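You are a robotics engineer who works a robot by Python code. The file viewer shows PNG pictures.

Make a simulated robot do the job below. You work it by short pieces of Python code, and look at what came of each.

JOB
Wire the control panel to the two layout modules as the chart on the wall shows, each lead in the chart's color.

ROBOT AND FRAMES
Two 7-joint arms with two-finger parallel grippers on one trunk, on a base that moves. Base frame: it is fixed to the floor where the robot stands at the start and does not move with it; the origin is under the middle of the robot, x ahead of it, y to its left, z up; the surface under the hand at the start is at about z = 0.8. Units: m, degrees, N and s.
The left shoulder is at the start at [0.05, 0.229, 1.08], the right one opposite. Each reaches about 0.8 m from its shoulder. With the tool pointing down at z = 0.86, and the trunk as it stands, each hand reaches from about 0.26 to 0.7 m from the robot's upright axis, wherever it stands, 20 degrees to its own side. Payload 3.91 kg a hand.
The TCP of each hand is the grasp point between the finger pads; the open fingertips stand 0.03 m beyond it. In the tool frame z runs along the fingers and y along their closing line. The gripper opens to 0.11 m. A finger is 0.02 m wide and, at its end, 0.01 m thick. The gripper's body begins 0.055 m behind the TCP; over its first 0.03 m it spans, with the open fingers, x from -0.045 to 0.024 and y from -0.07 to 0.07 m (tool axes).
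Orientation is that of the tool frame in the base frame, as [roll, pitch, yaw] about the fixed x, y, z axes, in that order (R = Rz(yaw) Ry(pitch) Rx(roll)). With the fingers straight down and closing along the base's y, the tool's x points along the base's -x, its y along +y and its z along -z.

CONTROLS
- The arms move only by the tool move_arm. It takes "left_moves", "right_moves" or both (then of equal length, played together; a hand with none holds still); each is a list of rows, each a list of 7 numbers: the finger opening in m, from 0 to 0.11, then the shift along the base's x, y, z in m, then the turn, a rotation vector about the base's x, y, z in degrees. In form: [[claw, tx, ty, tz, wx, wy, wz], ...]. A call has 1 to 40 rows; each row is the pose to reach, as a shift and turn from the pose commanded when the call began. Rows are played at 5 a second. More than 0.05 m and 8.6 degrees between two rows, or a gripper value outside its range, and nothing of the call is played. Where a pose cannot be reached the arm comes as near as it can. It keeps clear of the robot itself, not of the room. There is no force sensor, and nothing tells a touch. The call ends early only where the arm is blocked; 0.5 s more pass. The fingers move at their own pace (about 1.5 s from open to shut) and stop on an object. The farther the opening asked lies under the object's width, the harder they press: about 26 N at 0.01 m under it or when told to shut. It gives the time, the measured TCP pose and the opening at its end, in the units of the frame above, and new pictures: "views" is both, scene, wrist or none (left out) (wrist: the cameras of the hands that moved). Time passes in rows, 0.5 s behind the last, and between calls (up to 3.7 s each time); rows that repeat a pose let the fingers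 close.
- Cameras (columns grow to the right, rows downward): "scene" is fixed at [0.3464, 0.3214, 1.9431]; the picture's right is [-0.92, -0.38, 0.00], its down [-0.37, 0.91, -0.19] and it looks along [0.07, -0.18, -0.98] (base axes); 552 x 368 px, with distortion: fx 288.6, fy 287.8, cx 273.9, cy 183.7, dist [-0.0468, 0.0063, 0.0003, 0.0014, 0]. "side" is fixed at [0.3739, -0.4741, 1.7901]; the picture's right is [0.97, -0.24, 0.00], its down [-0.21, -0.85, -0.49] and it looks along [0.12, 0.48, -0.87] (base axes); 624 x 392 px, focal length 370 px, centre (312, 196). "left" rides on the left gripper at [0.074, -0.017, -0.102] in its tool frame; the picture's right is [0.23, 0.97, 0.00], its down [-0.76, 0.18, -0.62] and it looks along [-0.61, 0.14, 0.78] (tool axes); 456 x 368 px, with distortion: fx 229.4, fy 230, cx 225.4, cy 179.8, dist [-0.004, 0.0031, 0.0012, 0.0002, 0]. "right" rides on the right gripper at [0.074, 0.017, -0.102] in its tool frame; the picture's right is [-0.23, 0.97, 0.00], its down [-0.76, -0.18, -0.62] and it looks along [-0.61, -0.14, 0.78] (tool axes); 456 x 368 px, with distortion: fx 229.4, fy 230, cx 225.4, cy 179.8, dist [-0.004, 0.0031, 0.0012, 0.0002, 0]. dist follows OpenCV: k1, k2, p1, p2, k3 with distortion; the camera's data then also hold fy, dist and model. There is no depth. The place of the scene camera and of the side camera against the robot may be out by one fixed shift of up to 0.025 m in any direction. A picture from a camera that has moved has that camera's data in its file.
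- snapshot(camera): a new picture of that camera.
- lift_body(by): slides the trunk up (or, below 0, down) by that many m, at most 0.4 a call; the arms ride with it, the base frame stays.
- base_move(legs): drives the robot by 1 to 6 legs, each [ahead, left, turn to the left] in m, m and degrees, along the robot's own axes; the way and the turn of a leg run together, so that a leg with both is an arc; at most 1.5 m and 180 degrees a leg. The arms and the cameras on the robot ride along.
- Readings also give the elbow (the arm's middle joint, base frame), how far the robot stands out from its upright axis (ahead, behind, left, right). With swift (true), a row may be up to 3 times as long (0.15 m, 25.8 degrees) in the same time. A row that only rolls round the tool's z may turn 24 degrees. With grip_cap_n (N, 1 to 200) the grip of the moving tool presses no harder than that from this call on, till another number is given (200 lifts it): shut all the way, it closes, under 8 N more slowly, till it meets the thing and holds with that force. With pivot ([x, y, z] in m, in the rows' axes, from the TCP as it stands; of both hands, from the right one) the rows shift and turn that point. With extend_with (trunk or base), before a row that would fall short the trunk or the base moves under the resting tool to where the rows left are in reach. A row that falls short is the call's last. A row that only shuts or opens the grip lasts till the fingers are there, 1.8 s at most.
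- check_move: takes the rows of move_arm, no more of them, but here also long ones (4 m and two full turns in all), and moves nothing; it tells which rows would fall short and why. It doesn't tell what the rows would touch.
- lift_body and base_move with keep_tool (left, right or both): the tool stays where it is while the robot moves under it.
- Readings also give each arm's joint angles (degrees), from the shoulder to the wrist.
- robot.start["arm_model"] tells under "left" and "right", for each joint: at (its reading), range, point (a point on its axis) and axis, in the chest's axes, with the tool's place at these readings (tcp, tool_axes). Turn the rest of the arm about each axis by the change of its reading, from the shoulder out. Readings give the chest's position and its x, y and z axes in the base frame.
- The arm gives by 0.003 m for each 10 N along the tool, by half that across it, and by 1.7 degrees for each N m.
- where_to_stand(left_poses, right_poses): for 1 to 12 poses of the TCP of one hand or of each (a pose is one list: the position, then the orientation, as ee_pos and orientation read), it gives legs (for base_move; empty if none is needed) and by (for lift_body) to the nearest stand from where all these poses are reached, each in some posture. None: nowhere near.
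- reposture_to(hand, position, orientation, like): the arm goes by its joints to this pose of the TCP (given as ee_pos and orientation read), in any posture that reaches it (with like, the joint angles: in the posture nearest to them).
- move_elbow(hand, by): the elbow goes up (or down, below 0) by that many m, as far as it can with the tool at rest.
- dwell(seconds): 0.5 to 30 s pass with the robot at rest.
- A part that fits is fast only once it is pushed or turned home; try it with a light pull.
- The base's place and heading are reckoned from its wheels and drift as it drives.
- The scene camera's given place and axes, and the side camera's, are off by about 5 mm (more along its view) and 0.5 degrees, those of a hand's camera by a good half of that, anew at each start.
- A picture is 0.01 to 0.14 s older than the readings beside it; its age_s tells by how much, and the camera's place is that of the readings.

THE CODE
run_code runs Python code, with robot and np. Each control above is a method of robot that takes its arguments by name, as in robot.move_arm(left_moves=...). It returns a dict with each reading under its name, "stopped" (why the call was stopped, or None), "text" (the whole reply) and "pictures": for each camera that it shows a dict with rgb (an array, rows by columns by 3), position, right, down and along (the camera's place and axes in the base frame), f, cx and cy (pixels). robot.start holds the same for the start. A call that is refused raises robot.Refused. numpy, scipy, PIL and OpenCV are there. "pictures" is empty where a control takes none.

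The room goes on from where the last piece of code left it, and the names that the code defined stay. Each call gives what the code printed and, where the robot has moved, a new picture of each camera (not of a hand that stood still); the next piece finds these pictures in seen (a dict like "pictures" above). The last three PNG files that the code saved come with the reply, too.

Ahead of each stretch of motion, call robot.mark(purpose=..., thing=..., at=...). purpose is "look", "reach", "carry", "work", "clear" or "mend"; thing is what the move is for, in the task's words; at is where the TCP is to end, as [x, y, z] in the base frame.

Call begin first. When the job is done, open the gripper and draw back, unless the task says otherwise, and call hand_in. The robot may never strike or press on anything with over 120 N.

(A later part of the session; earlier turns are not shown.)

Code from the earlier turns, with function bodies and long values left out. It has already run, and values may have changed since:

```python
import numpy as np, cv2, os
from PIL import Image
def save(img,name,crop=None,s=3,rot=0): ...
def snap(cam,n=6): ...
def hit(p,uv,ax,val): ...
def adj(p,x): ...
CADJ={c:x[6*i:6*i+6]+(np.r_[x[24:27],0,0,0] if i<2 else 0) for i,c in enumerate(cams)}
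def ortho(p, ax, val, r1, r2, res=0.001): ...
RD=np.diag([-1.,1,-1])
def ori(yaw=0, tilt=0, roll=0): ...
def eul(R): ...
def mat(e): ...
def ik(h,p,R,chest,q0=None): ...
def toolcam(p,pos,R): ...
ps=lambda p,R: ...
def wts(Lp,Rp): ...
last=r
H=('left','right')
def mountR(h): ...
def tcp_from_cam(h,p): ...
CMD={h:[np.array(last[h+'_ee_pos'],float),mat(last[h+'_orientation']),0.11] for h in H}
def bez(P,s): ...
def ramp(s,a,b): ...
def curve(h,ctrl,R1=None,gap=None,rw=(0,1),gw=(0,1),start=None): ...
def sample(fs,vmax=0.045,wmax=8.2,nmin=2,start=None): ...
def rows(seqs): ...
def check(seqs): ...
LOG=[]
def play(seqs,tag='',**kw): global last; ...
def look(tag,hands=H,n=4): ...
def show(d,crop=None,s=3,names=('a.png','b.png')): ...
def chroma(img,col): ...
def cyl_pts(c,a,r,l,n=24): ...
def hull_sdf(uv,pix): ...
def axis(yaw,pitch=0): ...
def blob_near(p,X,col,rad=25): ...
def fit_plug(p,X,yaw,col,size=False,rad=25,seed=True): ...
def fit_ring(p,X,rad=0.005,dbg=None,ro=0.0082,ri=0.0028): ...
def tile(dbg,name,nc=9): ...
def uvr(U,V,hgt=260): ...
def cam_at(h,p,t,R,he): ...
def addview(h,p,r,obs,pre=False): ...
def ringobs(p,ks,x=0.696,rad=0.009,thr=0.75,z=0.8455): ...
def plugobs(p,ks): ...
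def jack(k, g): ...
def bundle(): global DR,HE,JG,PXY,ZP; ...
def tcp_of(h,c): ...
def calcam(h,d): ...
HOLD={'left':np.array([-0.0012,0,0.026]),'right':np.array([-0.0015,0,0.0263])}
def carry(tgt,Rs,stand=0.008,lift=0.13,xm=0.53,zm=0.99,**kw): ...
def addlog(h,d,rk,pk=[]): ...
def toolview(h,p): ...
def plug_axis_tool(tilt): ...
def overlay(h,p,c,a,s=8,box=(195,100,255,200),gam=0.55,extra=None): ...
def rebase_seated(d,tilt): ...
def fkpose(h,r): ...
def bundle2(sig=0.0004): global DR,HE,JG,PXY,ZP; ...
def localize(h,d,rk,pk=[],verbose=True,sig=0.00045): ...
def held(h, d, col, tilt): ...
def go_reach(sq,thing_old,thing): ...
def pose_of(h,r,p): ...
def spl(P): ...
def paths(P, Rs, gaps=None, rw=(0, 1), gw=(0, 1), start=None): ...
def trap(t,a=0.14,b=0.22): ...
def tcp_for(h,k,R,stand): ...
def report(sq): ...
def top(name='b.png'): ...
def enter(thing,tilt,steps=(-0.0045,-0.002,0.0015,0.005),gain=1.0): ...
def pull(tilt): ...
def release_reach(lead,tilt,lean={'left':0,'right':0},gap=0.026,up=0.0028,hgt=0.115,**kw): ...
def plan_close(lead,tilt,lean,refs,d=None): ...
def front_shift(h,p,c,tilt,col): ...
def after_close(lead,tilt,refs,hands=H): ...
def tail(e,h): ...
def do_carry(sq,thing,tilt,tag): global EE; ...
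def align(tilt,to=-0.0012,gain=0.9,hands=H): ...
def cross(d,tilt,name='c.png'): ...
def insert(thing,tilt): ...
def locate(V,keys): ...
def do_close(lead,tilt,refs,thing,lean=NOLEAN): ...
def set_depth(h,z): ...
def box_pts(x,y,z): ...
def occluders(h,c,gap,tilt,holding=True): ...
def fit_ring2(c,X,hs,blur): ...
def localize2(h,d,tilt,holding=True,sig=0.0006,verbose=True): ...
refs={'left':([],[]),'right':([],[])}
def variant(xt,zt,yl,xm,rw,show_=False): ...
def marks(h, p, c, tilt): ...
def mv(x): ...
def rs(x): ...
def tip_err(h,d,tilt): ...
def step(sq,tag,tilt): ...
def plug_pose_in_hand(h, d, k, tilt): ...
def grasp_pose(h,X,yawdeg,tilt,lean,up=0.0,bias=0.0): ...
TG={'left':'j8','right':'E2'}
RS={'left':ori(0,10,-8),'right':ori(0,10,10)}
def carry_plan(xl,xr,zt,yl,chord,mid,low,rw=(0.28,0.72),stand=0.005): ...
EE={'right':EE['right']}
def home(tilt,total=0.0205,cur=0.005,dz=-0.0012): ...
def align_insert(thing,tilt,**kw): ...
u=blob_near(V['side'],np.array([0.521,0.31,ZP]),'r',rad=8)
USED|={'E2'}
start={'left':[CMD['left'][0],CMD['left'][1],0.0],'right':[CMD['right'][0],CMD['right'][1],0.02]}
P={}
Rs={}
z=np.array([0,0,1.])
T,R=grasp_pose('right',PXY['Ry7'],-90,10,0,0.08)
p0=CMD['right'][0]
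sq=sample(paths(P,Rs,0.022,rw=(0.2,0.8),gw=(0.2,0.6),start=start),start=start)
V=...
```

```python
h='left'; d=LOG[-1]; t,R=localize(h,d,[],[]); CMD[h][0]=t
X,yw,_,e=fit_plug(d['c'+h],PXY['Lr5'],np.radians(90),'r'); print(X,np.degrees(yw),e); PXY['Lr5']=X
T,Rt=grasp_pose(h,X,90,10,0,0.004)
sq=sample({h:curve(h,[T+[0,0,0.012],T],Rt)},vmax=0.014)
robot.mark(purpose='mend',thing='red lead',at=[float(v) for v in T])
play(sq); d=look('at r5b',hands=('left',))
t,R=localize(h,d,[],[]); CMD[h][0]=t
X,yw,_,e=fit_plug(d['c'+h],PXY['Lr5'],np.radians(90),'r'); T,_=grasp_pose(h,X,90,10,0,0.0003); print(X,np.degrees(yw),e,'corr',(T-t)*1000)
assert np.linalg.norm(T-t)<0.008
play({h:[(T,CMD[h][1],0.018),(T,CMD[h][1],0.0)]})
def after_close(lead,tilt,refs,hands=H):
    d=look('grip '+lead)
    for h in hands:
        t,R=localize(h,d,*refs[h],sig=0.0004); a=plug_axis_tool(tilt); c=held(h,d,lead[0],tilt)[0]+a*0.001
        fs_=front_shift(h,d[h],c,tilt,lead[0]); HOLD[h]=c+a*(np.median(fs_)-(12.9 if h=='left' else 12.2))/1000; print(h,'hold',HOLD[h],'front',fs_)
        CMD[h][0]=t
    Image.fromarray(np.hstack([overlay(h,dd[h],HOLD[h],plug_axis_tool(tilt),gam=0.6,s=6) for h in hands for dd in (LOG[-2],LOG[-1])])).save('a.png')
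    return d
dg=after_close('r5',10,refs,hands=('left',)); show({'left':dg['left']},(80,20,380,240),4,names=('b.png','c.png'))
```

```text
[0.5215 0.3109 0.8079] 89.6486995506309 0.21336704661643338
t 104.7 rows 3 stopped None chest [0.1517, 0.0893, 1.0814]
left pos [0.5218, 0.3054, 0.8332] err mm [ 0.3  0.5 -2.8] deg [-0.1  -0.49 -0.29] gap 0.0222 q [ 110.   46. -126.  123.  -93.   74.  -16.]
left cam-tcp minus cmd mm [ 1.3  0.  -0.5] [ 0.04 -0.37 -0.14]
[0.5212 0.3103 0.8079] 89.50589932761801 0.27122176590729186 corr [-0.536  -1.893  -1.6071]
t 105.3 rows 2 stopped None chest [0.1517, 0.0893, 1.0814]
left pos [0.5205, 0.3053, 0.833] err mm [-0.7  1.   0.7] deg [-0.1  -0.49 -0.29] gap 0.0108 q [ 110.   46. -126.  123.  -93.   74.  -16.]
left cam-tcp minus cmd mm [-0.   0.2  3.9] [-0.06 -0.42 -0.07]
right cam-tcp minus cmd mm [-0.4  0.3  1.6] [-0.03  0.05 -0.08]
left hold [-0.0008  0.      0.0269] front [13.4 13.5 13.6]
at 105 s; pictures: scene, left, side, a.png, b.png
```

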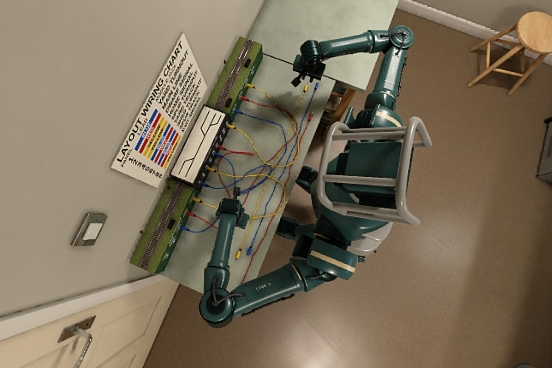

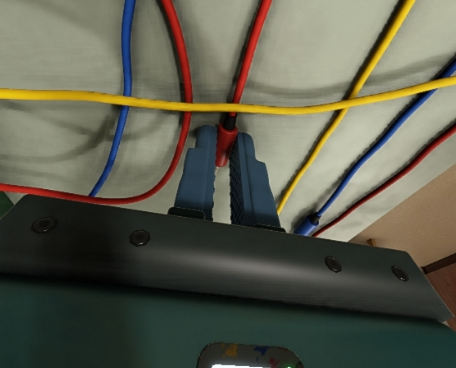

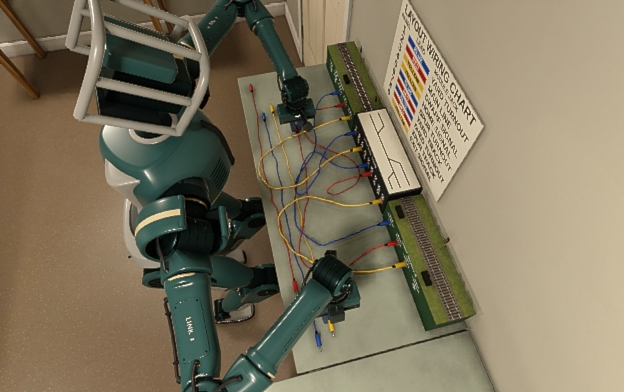

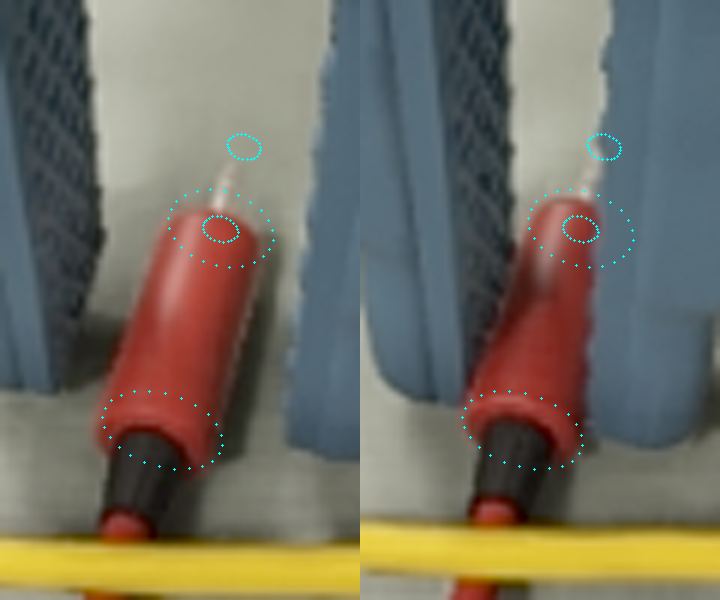

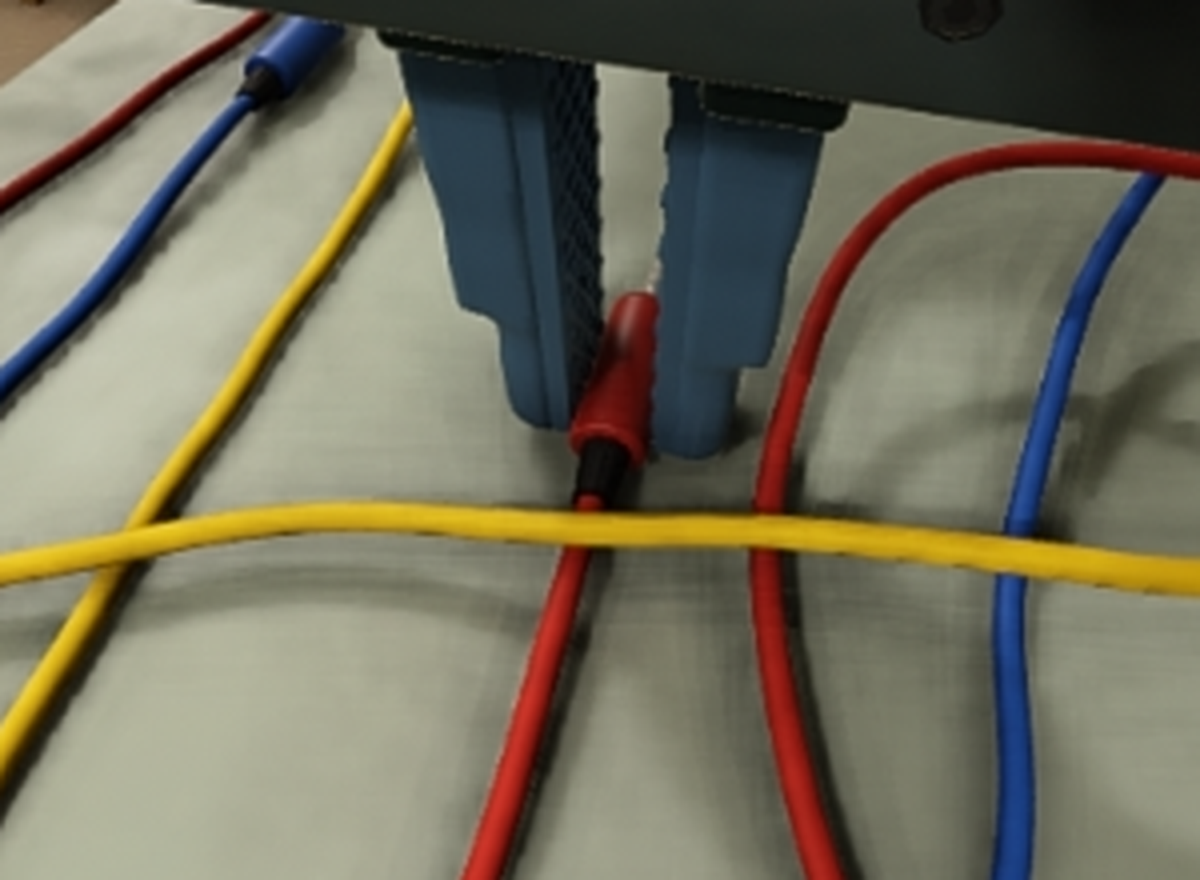

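```python
import inspect
print({k:v for k,v in last.items() if k not in('pictures','text')})
V=top('b.png')
```

```text
{'stopped': None, 'time_s': 105.3, 'left_ee_pos': [0.5205, 0.3053, 0.833], 'left_orientation': [-179.5, 9.9, -90.2], 'left_finger_gap': 0.0108, 'left_joint angles': [110.3, 45.6, -126.2, 123.3, -92.9, 74.0, -15.5], 'left_elbow': [0.4221, 0.5252, 1.1499], 'right_ee_pos': [0.4706, -0.3204, 0.9128], 'right_orientation': [179.9, 10.0, 90.0], 'right_finger_gap': 0.0216, 'right_joint angles': [131.4, 90.2, -127.6, 127.1, -95.9, 99.1, -54.1], 'right_elbow': [0.2172, -0.451, 1.082], "left joints allow a turn about the tool's z of": [150.0, -180.0], 'trunk travel left (down, up)': [-0.3, 0.203], 'robot x, y, heading': [0.1486, 0.09, -0.5], 'stands out': [0.424, 0.295, 0.509, 0.601], 'chest position': [0.1517, 0.0893, 1.0814], 'chest axes': [[1.0, -0.0054, 0.0], [0.0054, 1.0, 0.0], [0.0, 0.0, 1.0]]}
at 105 s; pictures: b.png
```

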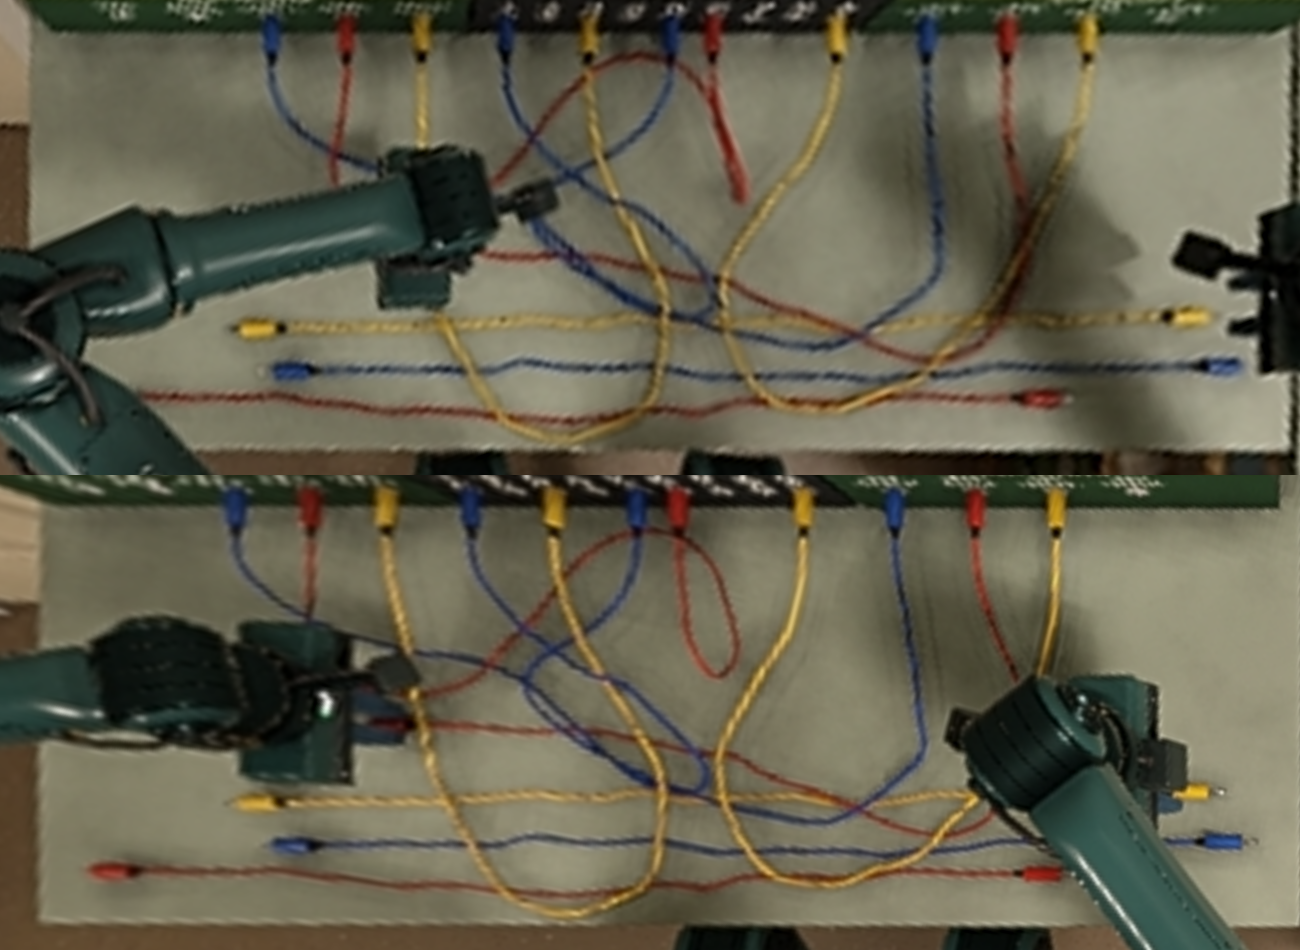

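```python
set_depth('left',0.0262); print(HOLD)
TG['left']='j8'; RS['left']=ori(0,10,-8)
e=tcp_for('left','j8',RS['left'],0.005); q=CMD['left'][0]; print(e,q)
P={'left':[q+[-0.002,-0.003,0.035],[0.49,0.295,0.96],[0.46,0.27,1.08],[0.46,0.17,1.12],[0.49,0.04,1.05],[0.585,0.7*e[1]+0.3*0.04,0.96]]+tail(e,'left')}
sq=sample(paths(P,{'left':RS['left']},rw=(0.28,0.75)))
E2c=jack('E2',JG)-[0.014,0,0]
for a in sq['left']: print(np.round(a[0],3),'yaw',np.round(eul(a[1]@RD)[2]),'dist E2',round(np.linalg.norm(a[0]+a[1]@HOLD['left']-E2c),3))
check(sq)
d=LOG[-1]
Image.fromarray(overlay('left',d['left'],HOLD['left'],plug_axis_tool(10),gam=0.6,s=6)).save('a.png')
```

```text
{'left': array([-0.0004, -0.    ,  0.0262]), 'right': array([ 0.0002, -0.    ,  0.0248])}
[ 0.6598 -0.001   0.8681] [0.5208 0.3054 0.8342]
[0.52  0.305 0.841] yaw 90.0 dist E2 0.506
[0.517 0.303 0.861] yaw 90.0 dist E2 0.505
[0.51  0.3   0.895] yaw 90.0 dist E2 0.505
[0.498 0.295 0.937] yaw 90.0 dist E2 0.509
[0.486 0.289 0.98 ] yaw 90.0 dist E2 0.516
[0.475 0.28  1.022] yaw 90.0 dist E2 0.522
[0.466 0.262 1.061] yaw 90.0 dist E2 0.524
[0.462 0.232 1.089] yaw 88.0 dist E2 0.513
[0.462 0.2   1.101] yaw 80.0 dist E2 0.493
[0.465 0.163 1.101] yaw 72.0 dist E2 0.463
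[0.472 0.124 1.09 ] yaw 64.0 dist E2 0.425
[0.484 0.086 1.07 ] yaw 56.0 dist E2 0.382
[0.502 0.055 1.045] yaw 48.0 dist E2 0.337
[0.527 0.034 1.017] yaw 40.0 dist E2 0.295
[0.552 0.022 0.989] yaw 32.0 dist E2 0.259
[0.575 0.014 0.963] yaw 24.0 dist E2 0.23
[0.589 0.009 0.94 ] yaw 16.0 dist E2 0.21
[0.599 0.006 0.921] yaw 8.0 dist E2 0.197
[0.606 0.003 0.905] yaw 1.0 dist E2 0.187
[0.624 0.    0.88 ] yaw 1.0 dist E2 0.175
[ 0.642 -0.001  0.869] yaw 1.0 dist E2 0.168
[ 0.655 -0.001  0.868] yaw 1.0 dist E2 0.166
[ 0.66  -0.001  0.868] yaw 1.0 dist E2 0.165
every row is in reach
at 105 s; pictures: scene, side, a.png
```

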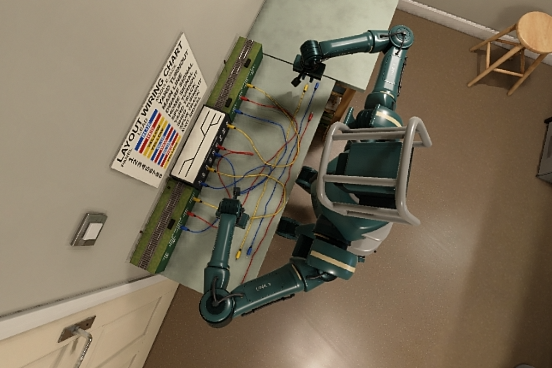

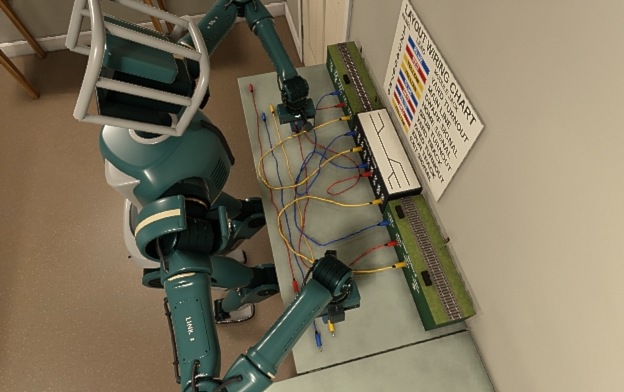

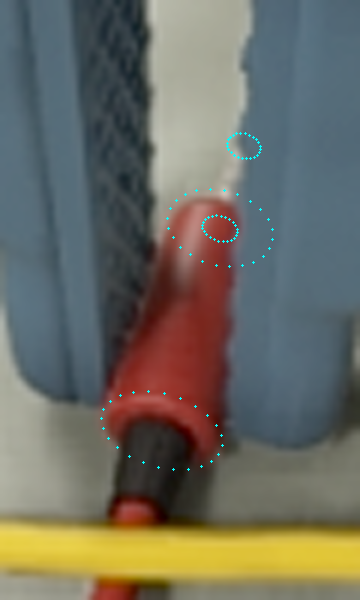

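```python
robot.mark(purpose='carry',thing='red lead',at=[float(v) for v in sq['left'][-1][0]])
dg=LOG[-1]; play(sq); d=look('pre-ins r5 j8',hands=('left',))
EE={'left':tip_err('left',d,10)}
Image.fromarray(np.hstack([overlay('left',dd['left'],HOLD['left'],plug_axis_tool(10),gam=0.5,s=6) for dd in (dg,d)])).save('a.png'); V=top()
```

```text
t 110.4 rows 23 stopped None chest [0.1509, 0.0883, 1.0798]
left pos [0.661, -0.0018, 0.8679] err mm [ 1.2 -0.8 -0.2] deg [-0.18  0.3  -0.04] gap 0.0107 q [  98.   -0. -106.   72.  -84.   66. -107.]
left cam-tcp minus cmd mm [ 2.8 -1.   1. ] [-0.21  0.19 -0.01]
left j8 aim - tip mm [3.39 1.33 0.76] actual-cmd [ 1.73 -1.17 -0.63] ori [-0.36  0.27  0.01]
at 110 s; pictures: scene, left, side, a.png, b.png
```

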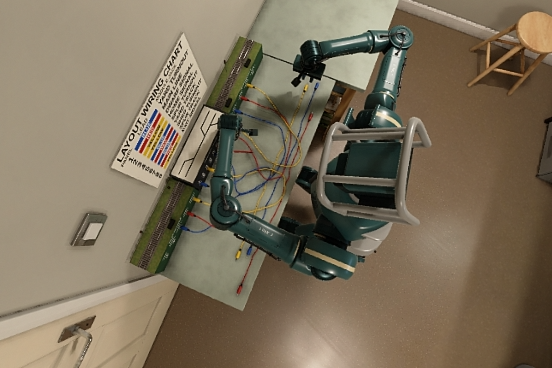

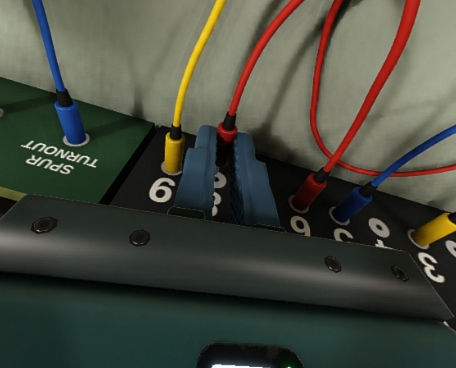

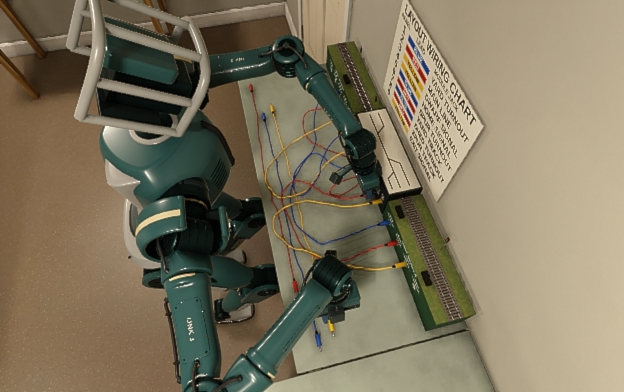

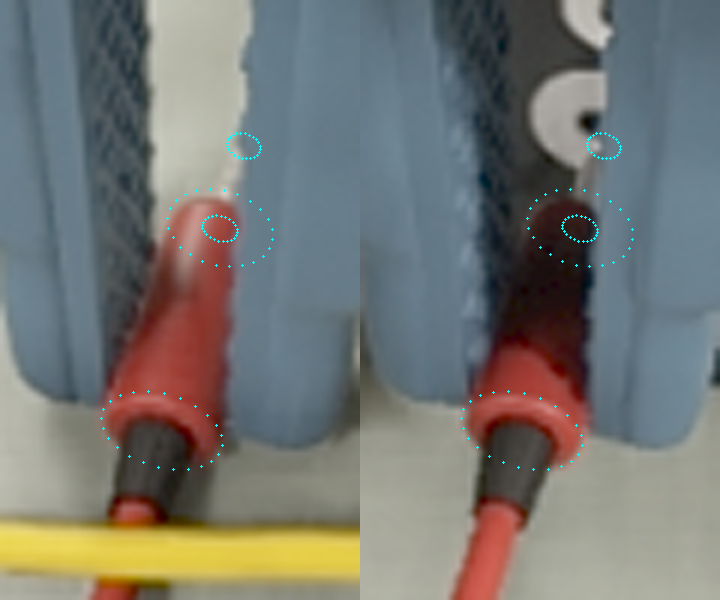

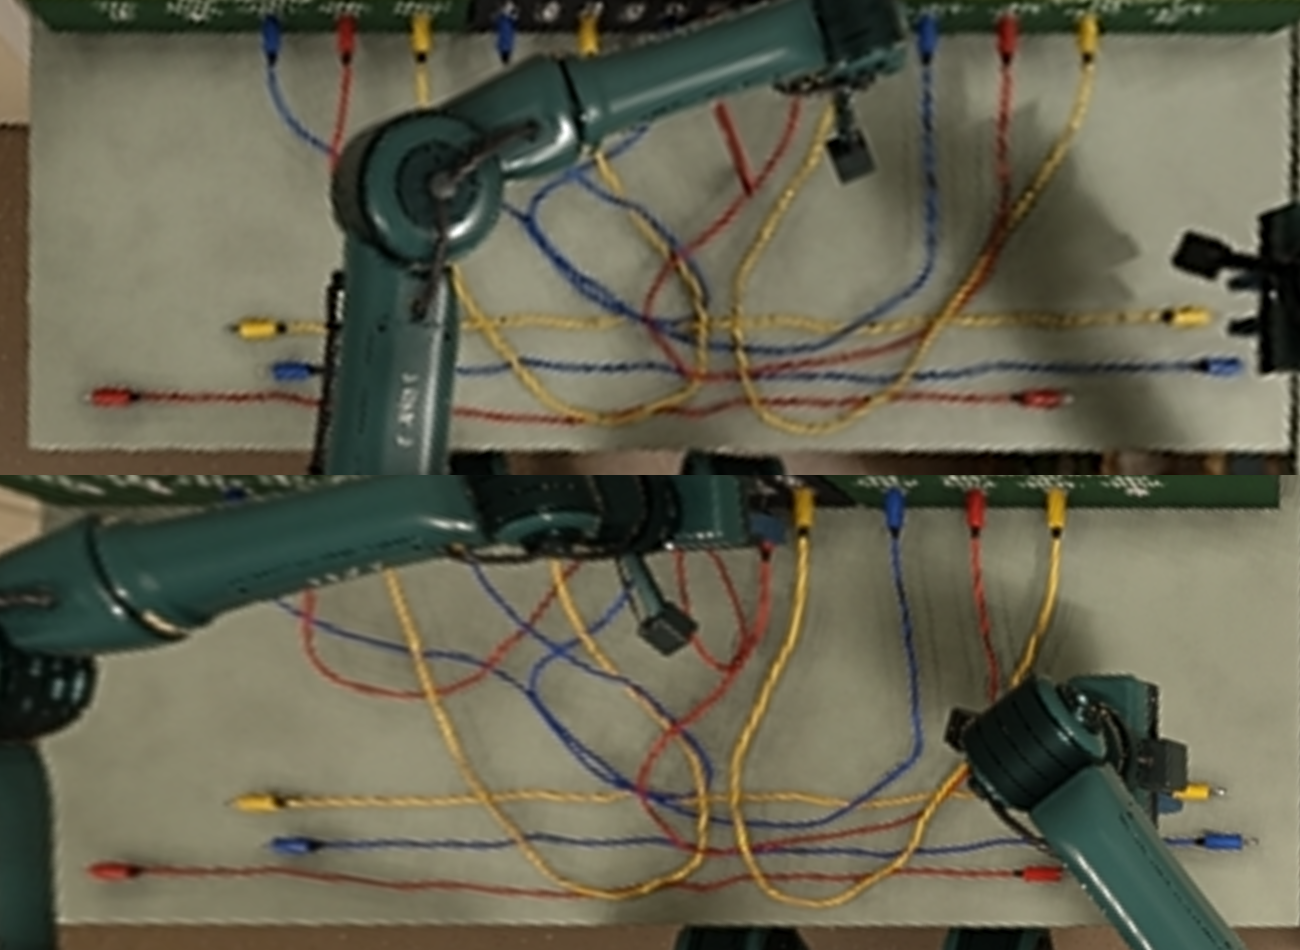

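```python
localize2('left',d,10)
print(align_insert('red lead',10,total=0.0195,dz=-0.0006))
```

```text
left loc {'j3': (0.1, -0.1), 'j4': (0.0, 0.2), 'j5': (0.1, -0.3), 'j6': (0.2, -0.3), 'j8': (-0.2, 0.3), 'j9': (0.2, -0.1), 'E1': (-0.1, -0.1)} d [ 0.5  0.1 -1. ]
t 110.9 rows 1 stopped None chest [0.151, 0.0883, 1.0798]
left pos [0.6644, -0.0002, 0.8696] err mm [0.7 0.9 1.4] deg [-0.18  0.3  -0.04] gap 0.0107 q [  98.   -0. -106.   71.  -84.   66. -108.]
left cam-tcp minus cmd mm [ 1.8 -0.7  1.3] [-0.26  0.2   0.01]
right cam-tcp minus cmd mm [-0.5  0.3  1.6] [-0.04  0.06 -0.08]
chest tilt -0.0001
left j8 aim - tip mm [ 0.16  0.2  -0.43] actual-cmd [ 1.04 -0.02  0.55] ori [-0.36  0.28  0.04]
t 111.7 rows 2 stopped None chest [0.1504, 0.0885, 1.0798]
left pos [0.6649, 0.0001, 0.8684] err mm [-5.   1.1 -0. ] deg [-0.19  0.5  -0.04] gap 0.0107 q [  98.   -1. -106.   70.  -84.   67. -108.]
left cam-tcp minus cmd mm [-3.6 -1.   1.9] [-0.13  0.4  -0.02]
right cam-tcp minus cmd mm [-0.9  0.5  1.9] [-0.04  0.02 -0.08]
chest tilt 0.0006
left j8 aim - tip mm [-1.04  0.36 -0.31] actual-cmd [-3.89 -0.29  0.24] ori [-0.31  0.45  0.01]
NOT ENTERED
False
at 112 s; pictures: scene, left, side, a.png
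```

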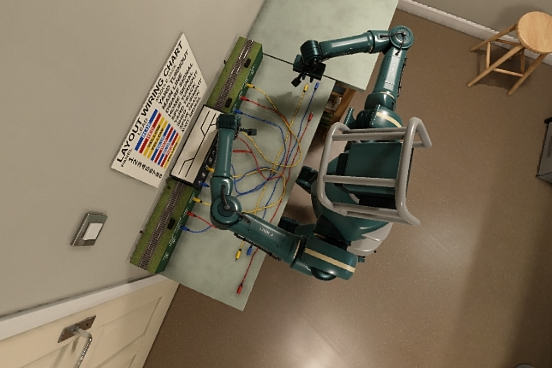

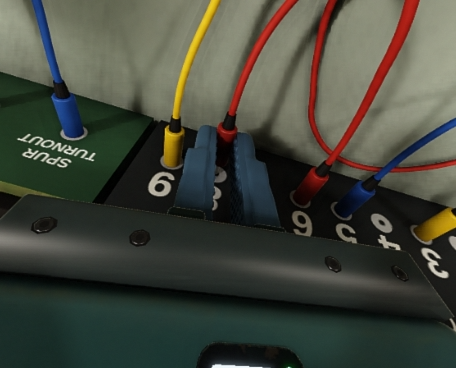

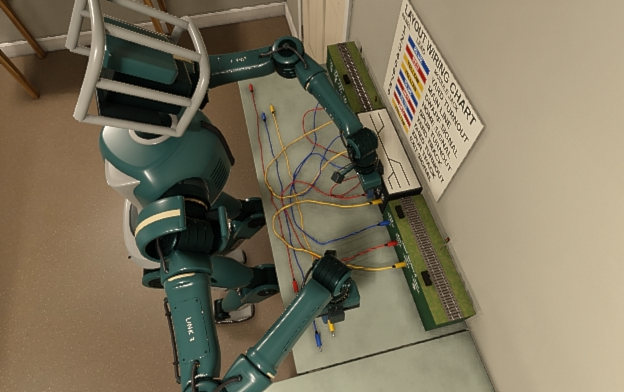

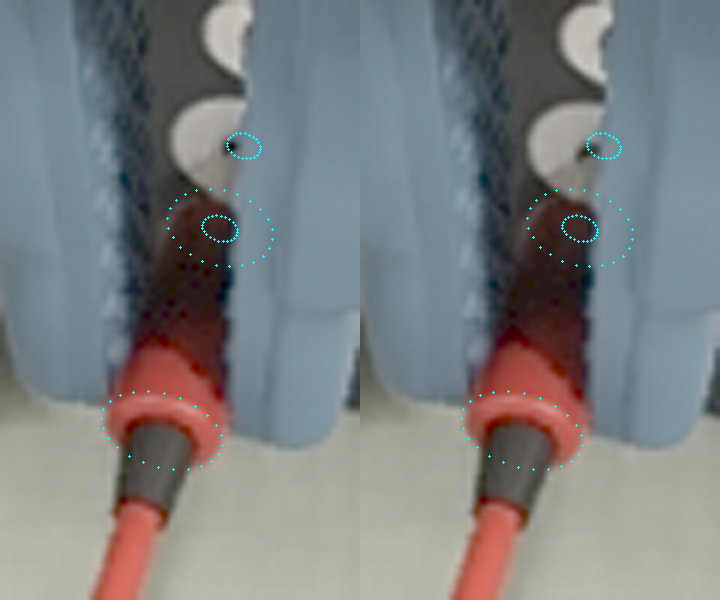

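```python
print([(i,l['tag']) for i,l in enumerate(LOG)])
p=snap('left',16)
def zoom(img,box=(200,165,240,210),s=14,gam=0.6):
    a=(255*(img/255.)**gam).astype(np.uint8)
    im=Image.fromarray(a).crop(box); im=im.resize((im.width*s,im.height*s),Image.BICUBIC).rotate(180)
    return np.array(im)
Image.fromarray(np.hstack([zoom(LOG[-3]['left']['rgb']),zoom(LOG[-2]['left']['rgb']),zoom(p['rgb'])])).save('a.png')
```

```text
[(0, 'pre r1'), (1, 'at r1'), (2, 'grip r1'), (3, 'pre-ins r1'), (4, 'enter r1'), (5, 'mid r1'), (6, 'home r1'), (7, 'home2 r1'), (8, 'pull r1'), (9, 'at b2'), (10, 'grip b2'), (11, 'pre-ins b2'), (12, 'enter'), (13, 'realign'), (14, 'rest'), (15, 'enter'), (16, 'home'), (17, 'pull'), (18, 'at y4'), (19, 'grip y4'), (20, 'grip y4'), (21, 'pre-ins y4'), (22, 'align'), (23, 'enter'), (24, 'home'), (25, 'pull'), (26, 'at b3'), (27, 'grip b3'), (28, 'pre-ins b3'), (29, 'align'), (30, 'enter'), (31, 'home'), (32, 'pull'), (33, 'at y6'), (34, 'grip y6'), (35, 'pre-ins y6'), (36, 'align'), (37, 'align'), (38, 'enter'), (39, 'home'), (40, 'level'), (41, 'regrip'), (42, 'home'), (43, 'pull'), (44, 'at r5'), (45, 'grip r5'), (46, 'pre-ins r5'), (47, 'align'), (48, 'enter'), (49, 'home'), (50, 'pull'), (51, 'over r5'), (52, 'at r5b'), (53, 'grip r5'), (54, 'pre-ins r5 j8'), (55, 'align'), (56, 'enter')]
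at 112 s; pictures: a.png
```

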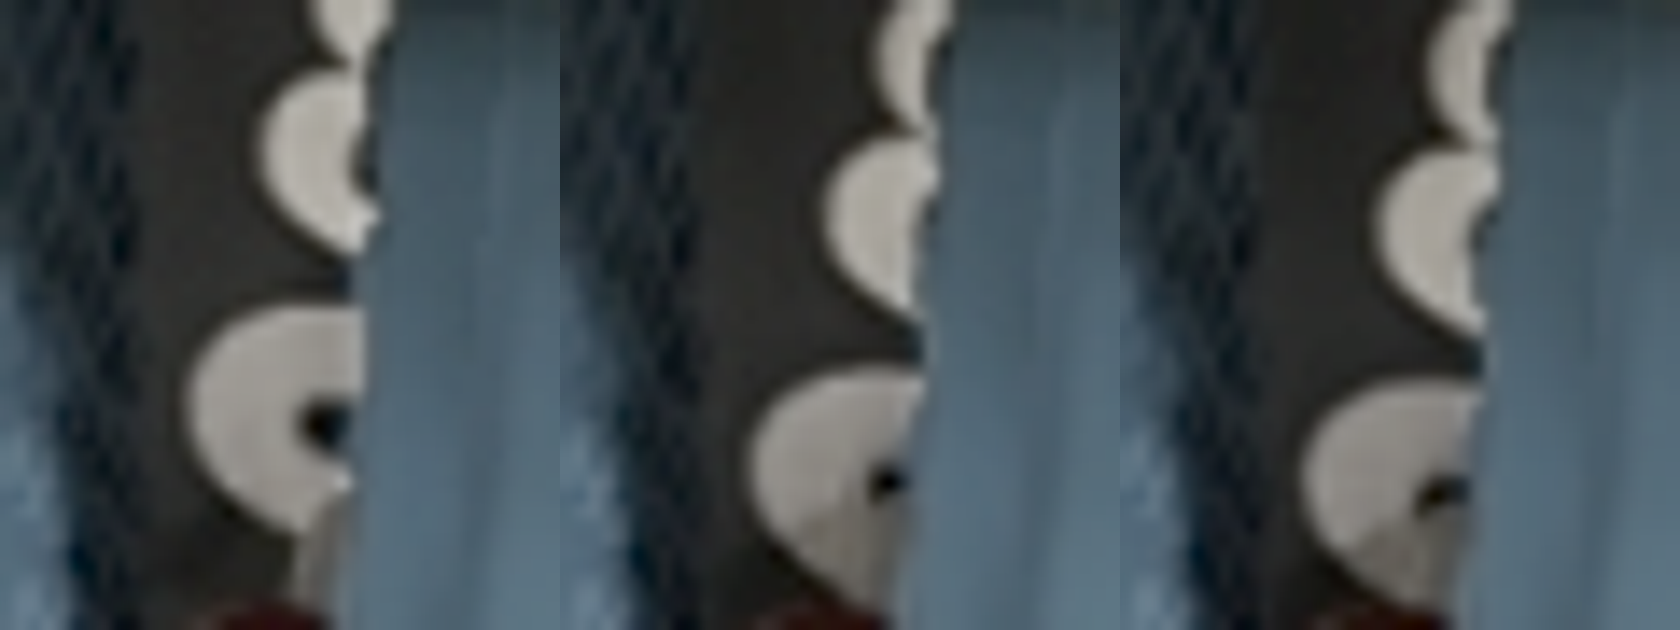

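```python
idx=[21,22,23,28,29,30,36,37,38,54,55,56]
ims=[zoom(LOG[i]['left']['rgb'],box=(204,158,232,192),s=10) for i in idx]
Image.fromarray(np.vstack([np.hstack(ims[:6]),np.hstack(ims[6:])])).save('a.png')
for i,k in zip(idx,['W5']*3+['j5']*3+['j9']*3+['j8']*3):
    d=LOG[i]; 
    if 'cleft' in d:
        t,R=tcp_of('left',d['cleft']); print(i,d['tag'],k,'jack in tool',np.round(R.T@(jack(k,JG)-t)*1000,1),'eul',np.round(eul(R@RD),1))
```

```text
21 pre-ins y4 W5 jack in tool [-31.2  -0.6  32.5] eul [-15.7 -11.6   3.1]
22 align W5 jack in tool [-29.1   0.1  33.2] eul [-15.8 -11.6   3.1]
23 enter W5 jack in tool [-22.6   0.2  32.3] eul [-15.6 -11.4   3.1]
28 pre-ins b3 j5 jack in tool [ -22.7 -308.6   61.8] eul [ -5.6 -12.1   1.3]
29 align j5 jack in tool [ -22.3 -307.7   61.7] eul [ -5.7 -12.    1.3]
30 enter j5 jack in tool [ -17.9 -307.7   60.9] eul [ -5.6 -12.    1.3]
36 align j9 jack in tool [-29.7  -0.4  35. ] eul [ -8.8 -11.7   1.7]
37 align j9 jack in tool [-28.4   1.4  34.9] eul [ -8.8 -11.7   1.7]
38 enter j9 jack in tool [-24.5   0.2  33.8] eul [ -8.8 -11.7   1.8]
54 pre-ins r5 j8 j8 jack in tool [-31.4   1.5  31.6] eul [-8.5 -9.6  1.5]
55 align j8 jack in tool [-28.    0.6  32.3] eul [-8.5 -9.6  1.5]
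56 enter j8 jack in tool [-26.8   0.7  32. ] eul [-8.4 -9.4  1.5]
at 112 s; pictures: a.png
```

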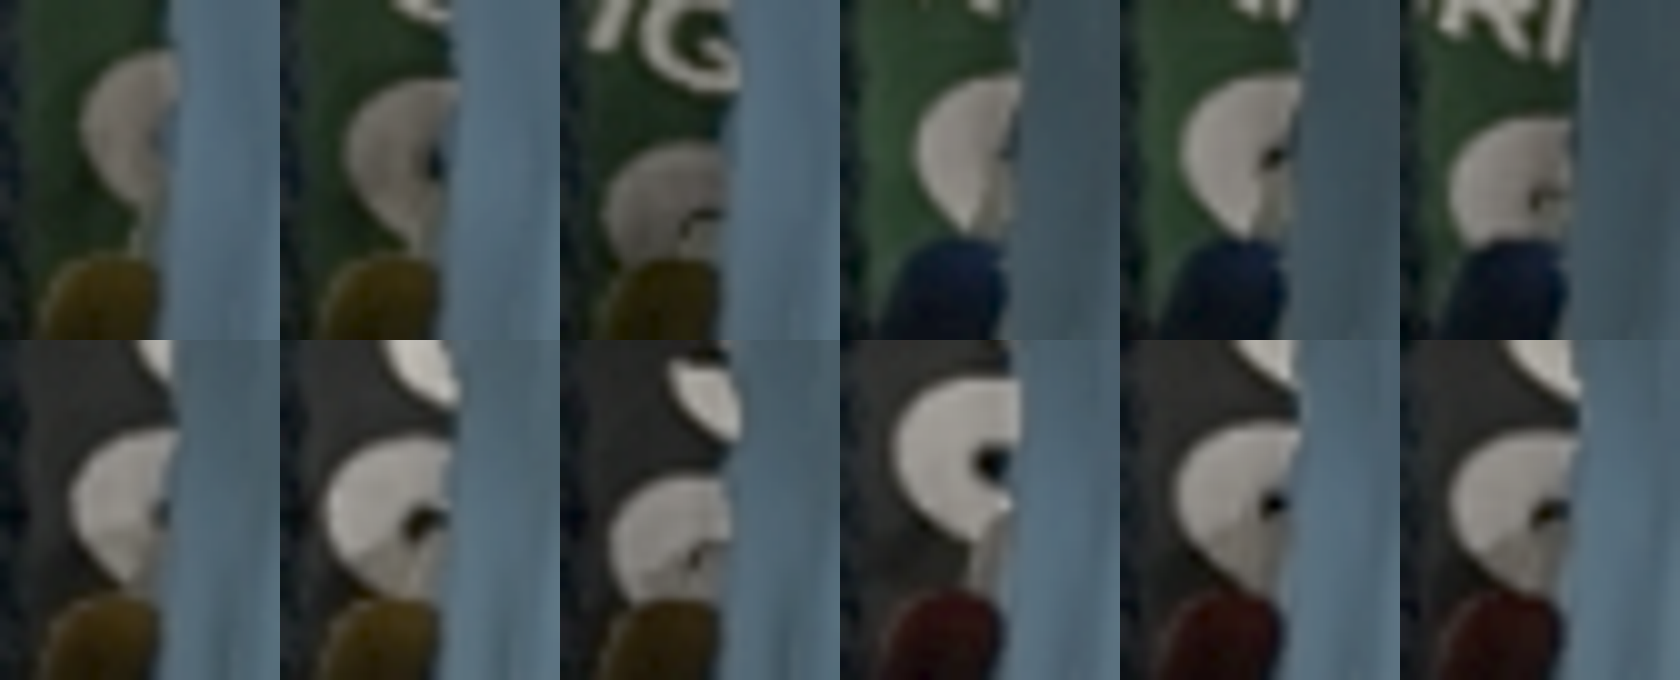

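```python
HOLD['left']=HOLD['left']+np.array([0.0002,0,0.0012])
robot.mark(purpose='mend',thing='red lead',at=[float(v) for v in CMD['left'][0]+[-0.006,0.0003,0.0009]])
c=CMD['left']
step({'left':[(c[0]+[-0.0055,0.0001,0.0002],c[1],0.0),(c[0]+[-0.006,0.0003,0.0009],c[1],0.0)]},'realign',10)
Image.fromarray(np.hstack([zoom(LOG[i]['left']['rgb']) for i in (-3,-2,-1)])).save('b.png')
```

```text
t 112.2 rows 2 stopped None chest [0.1511, 0.0883, 1.0797]
left pos [0.6618, -0.0008, 0.8688] err mm [-2.1 -0.1 -0.5] deg [-0.28  0.1  -0.15] gap 0.0107 q [  98.   -0. -106.   72.  -84.   66. -107.]
left cam-tcp minus cmd mm [-1.6 -1.6  0.4] [-0.29  0.1   0.05]
right cam-tcp minus cmd mm [-0.4  0.2  1.5] [-0.02  0.07 -0.09]
chest tilt 0.0
left j8 aim - tip mm [2.05 0.89 1.13] actual-cmd [-1.12 -0.93 -1.08] ori [-0.36  0.14  0.02]
at 112 s; pictures: scene, left, side, a.png, b.png
```

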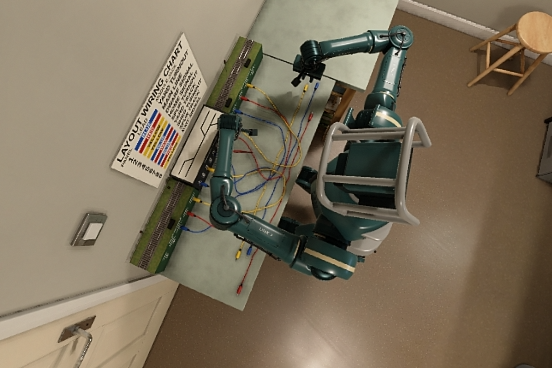

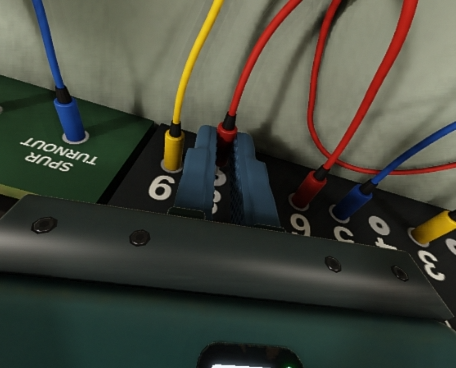

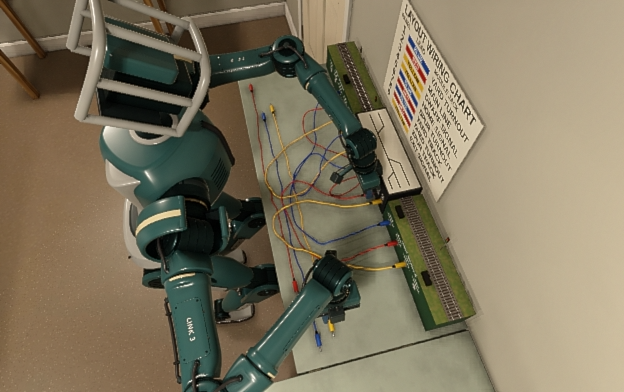

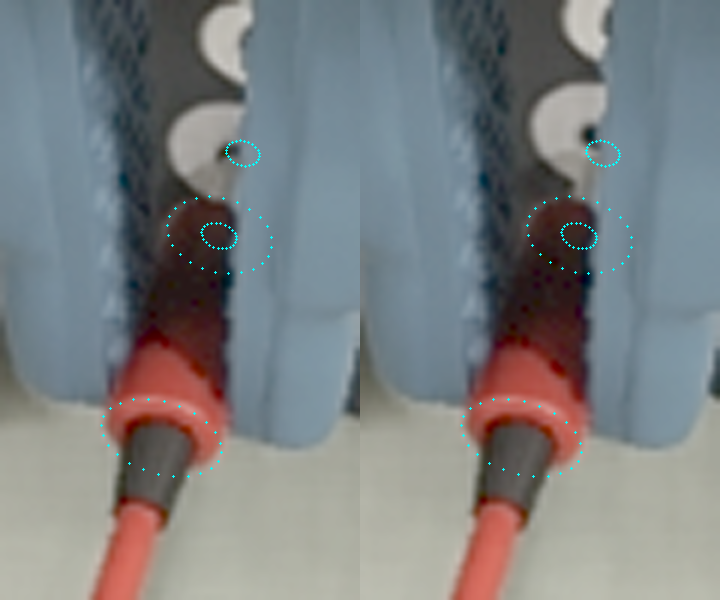

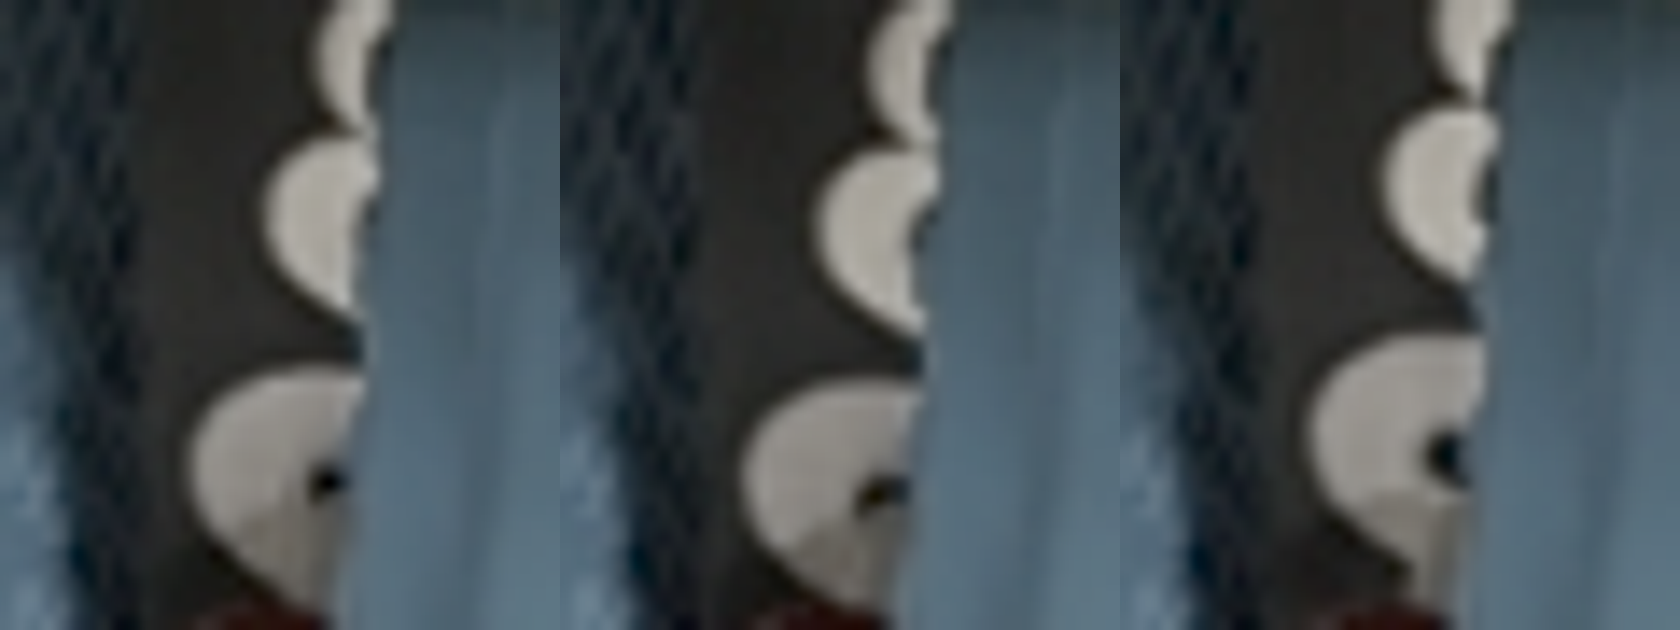

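```python
align(10,to=-0.001,gain=0.65,hands=['left'])
Image.fromarray(np.hstack([zoom(LOG[i]['left']['rgb']) for i in (-4,-3,-1)])).save('b.png')
```

```text
t 112.7 rows 1 stopped None chest [0.1509, 0.0883, 1.0798]
left pos [0.6631, -0.002, 0.869] err mm [-0.7 -1.   0. ] deg [-0.28  0.2  -0.15] gap 0.0107 q [  98.   -0. -106.   71.  -84.   66. -108.]
left cam-tcp minus cmd mm [ 0.8 -0.7  1.6] [-0.32  0.34 -0.02]
right cam-tcp minus cmd mm [-0.5  0.3  1.6] [-0.03  0.06 -0.08]
chest tilt 0.0
left j8 aim - tip mm [1.12 0.39 0.06] actual-cmd [-0.06 -0.07  0.4 ] ori [-0.38  0.26  0.03]
at 113 s; pictures: scene, side, a.png, b.png
```

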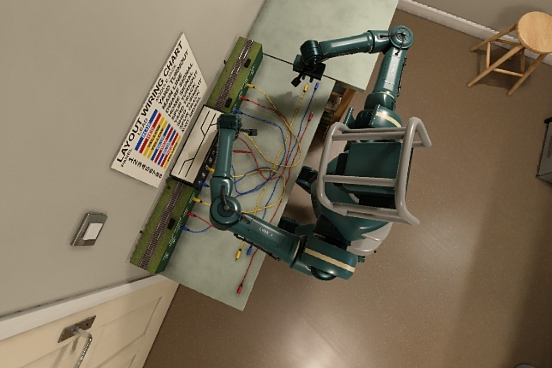

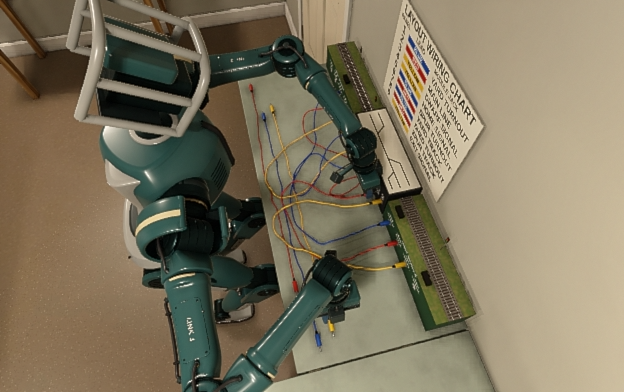

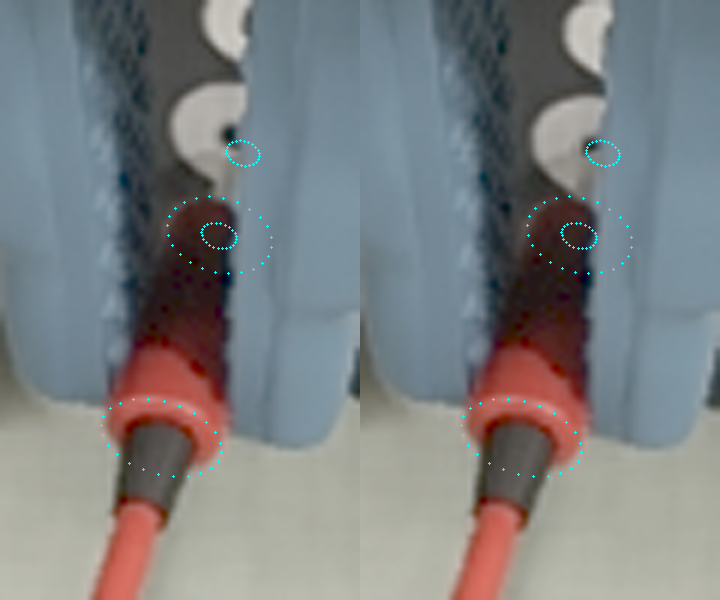

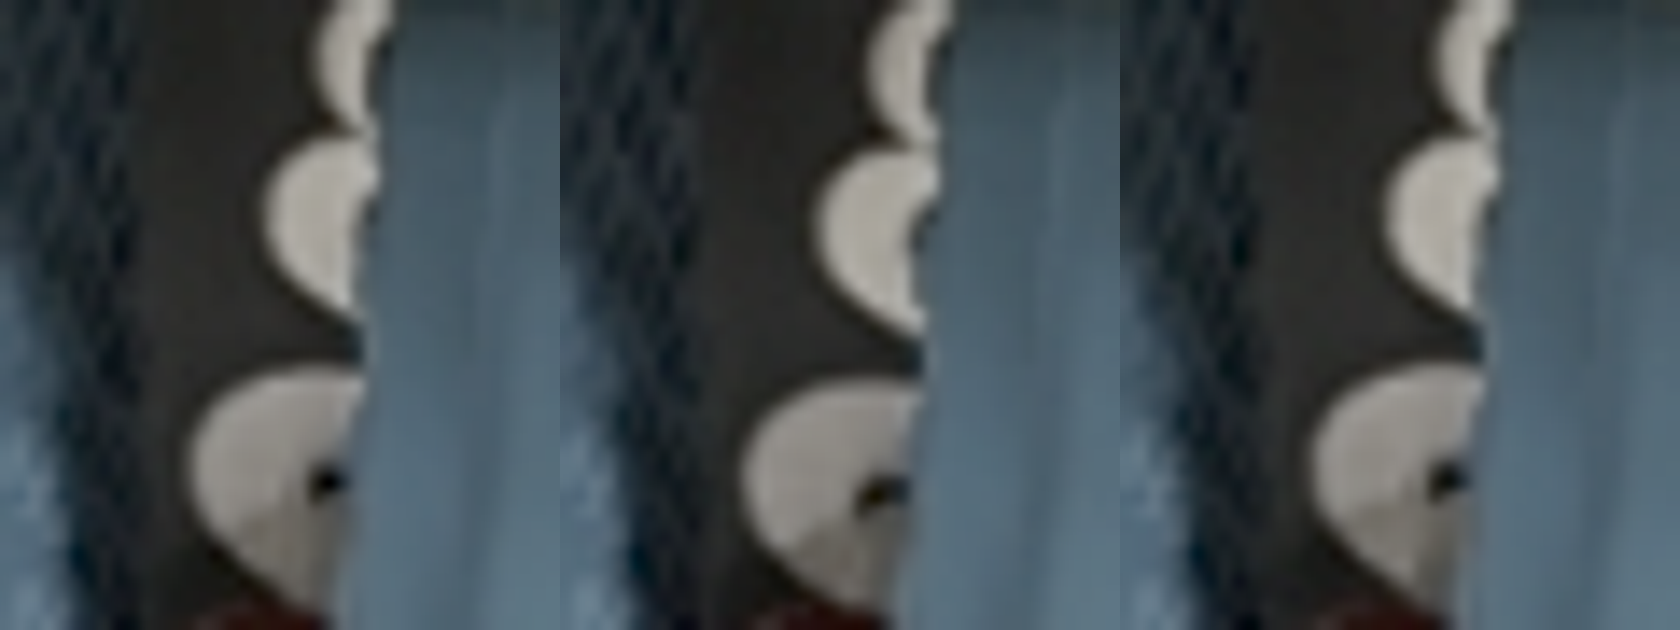

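```python
e,t,R=EE['left']; EE['left']=(e+[0,0,0.0003],t,R)
enter('red lead',10,steps=(0.0015,0.005),gain=0.8)
Image.fromarray(np.hstack([zoom(LOG[i]['left']['rgb']) for i in (-4,-2,-1)])).save('b.png')
```

```text
t 113.4 rows 2 stopped None chest [0.1507, 0.0882, 1.0798]
left pos [0.6676, -0.001, 0.8699] err mm [-2.3 -0.2  0.2] deg [-0.39  0.59 -0.27] gap 0.0107 q [  98.   -0. -106.   70.  -84.   67. -109.]
left cam-tcp minus cmd mm [-1.9 -1.1  0.9] [-0.35  0.47 -0.15]
right cam-tcp minus cmd mm [-0.7  0.1  1.7] [-0.02  0.04 -0.09]
chest tilt 0.0002
left j8 aim - tip mm [-3.22  0.08 -0.12] actual-cmd [-1.67  0.11  0.01] ori [-0.46  0.48 -0.1 ]
at 113 s; pictures: scene, left, side, a.png, b.png
```

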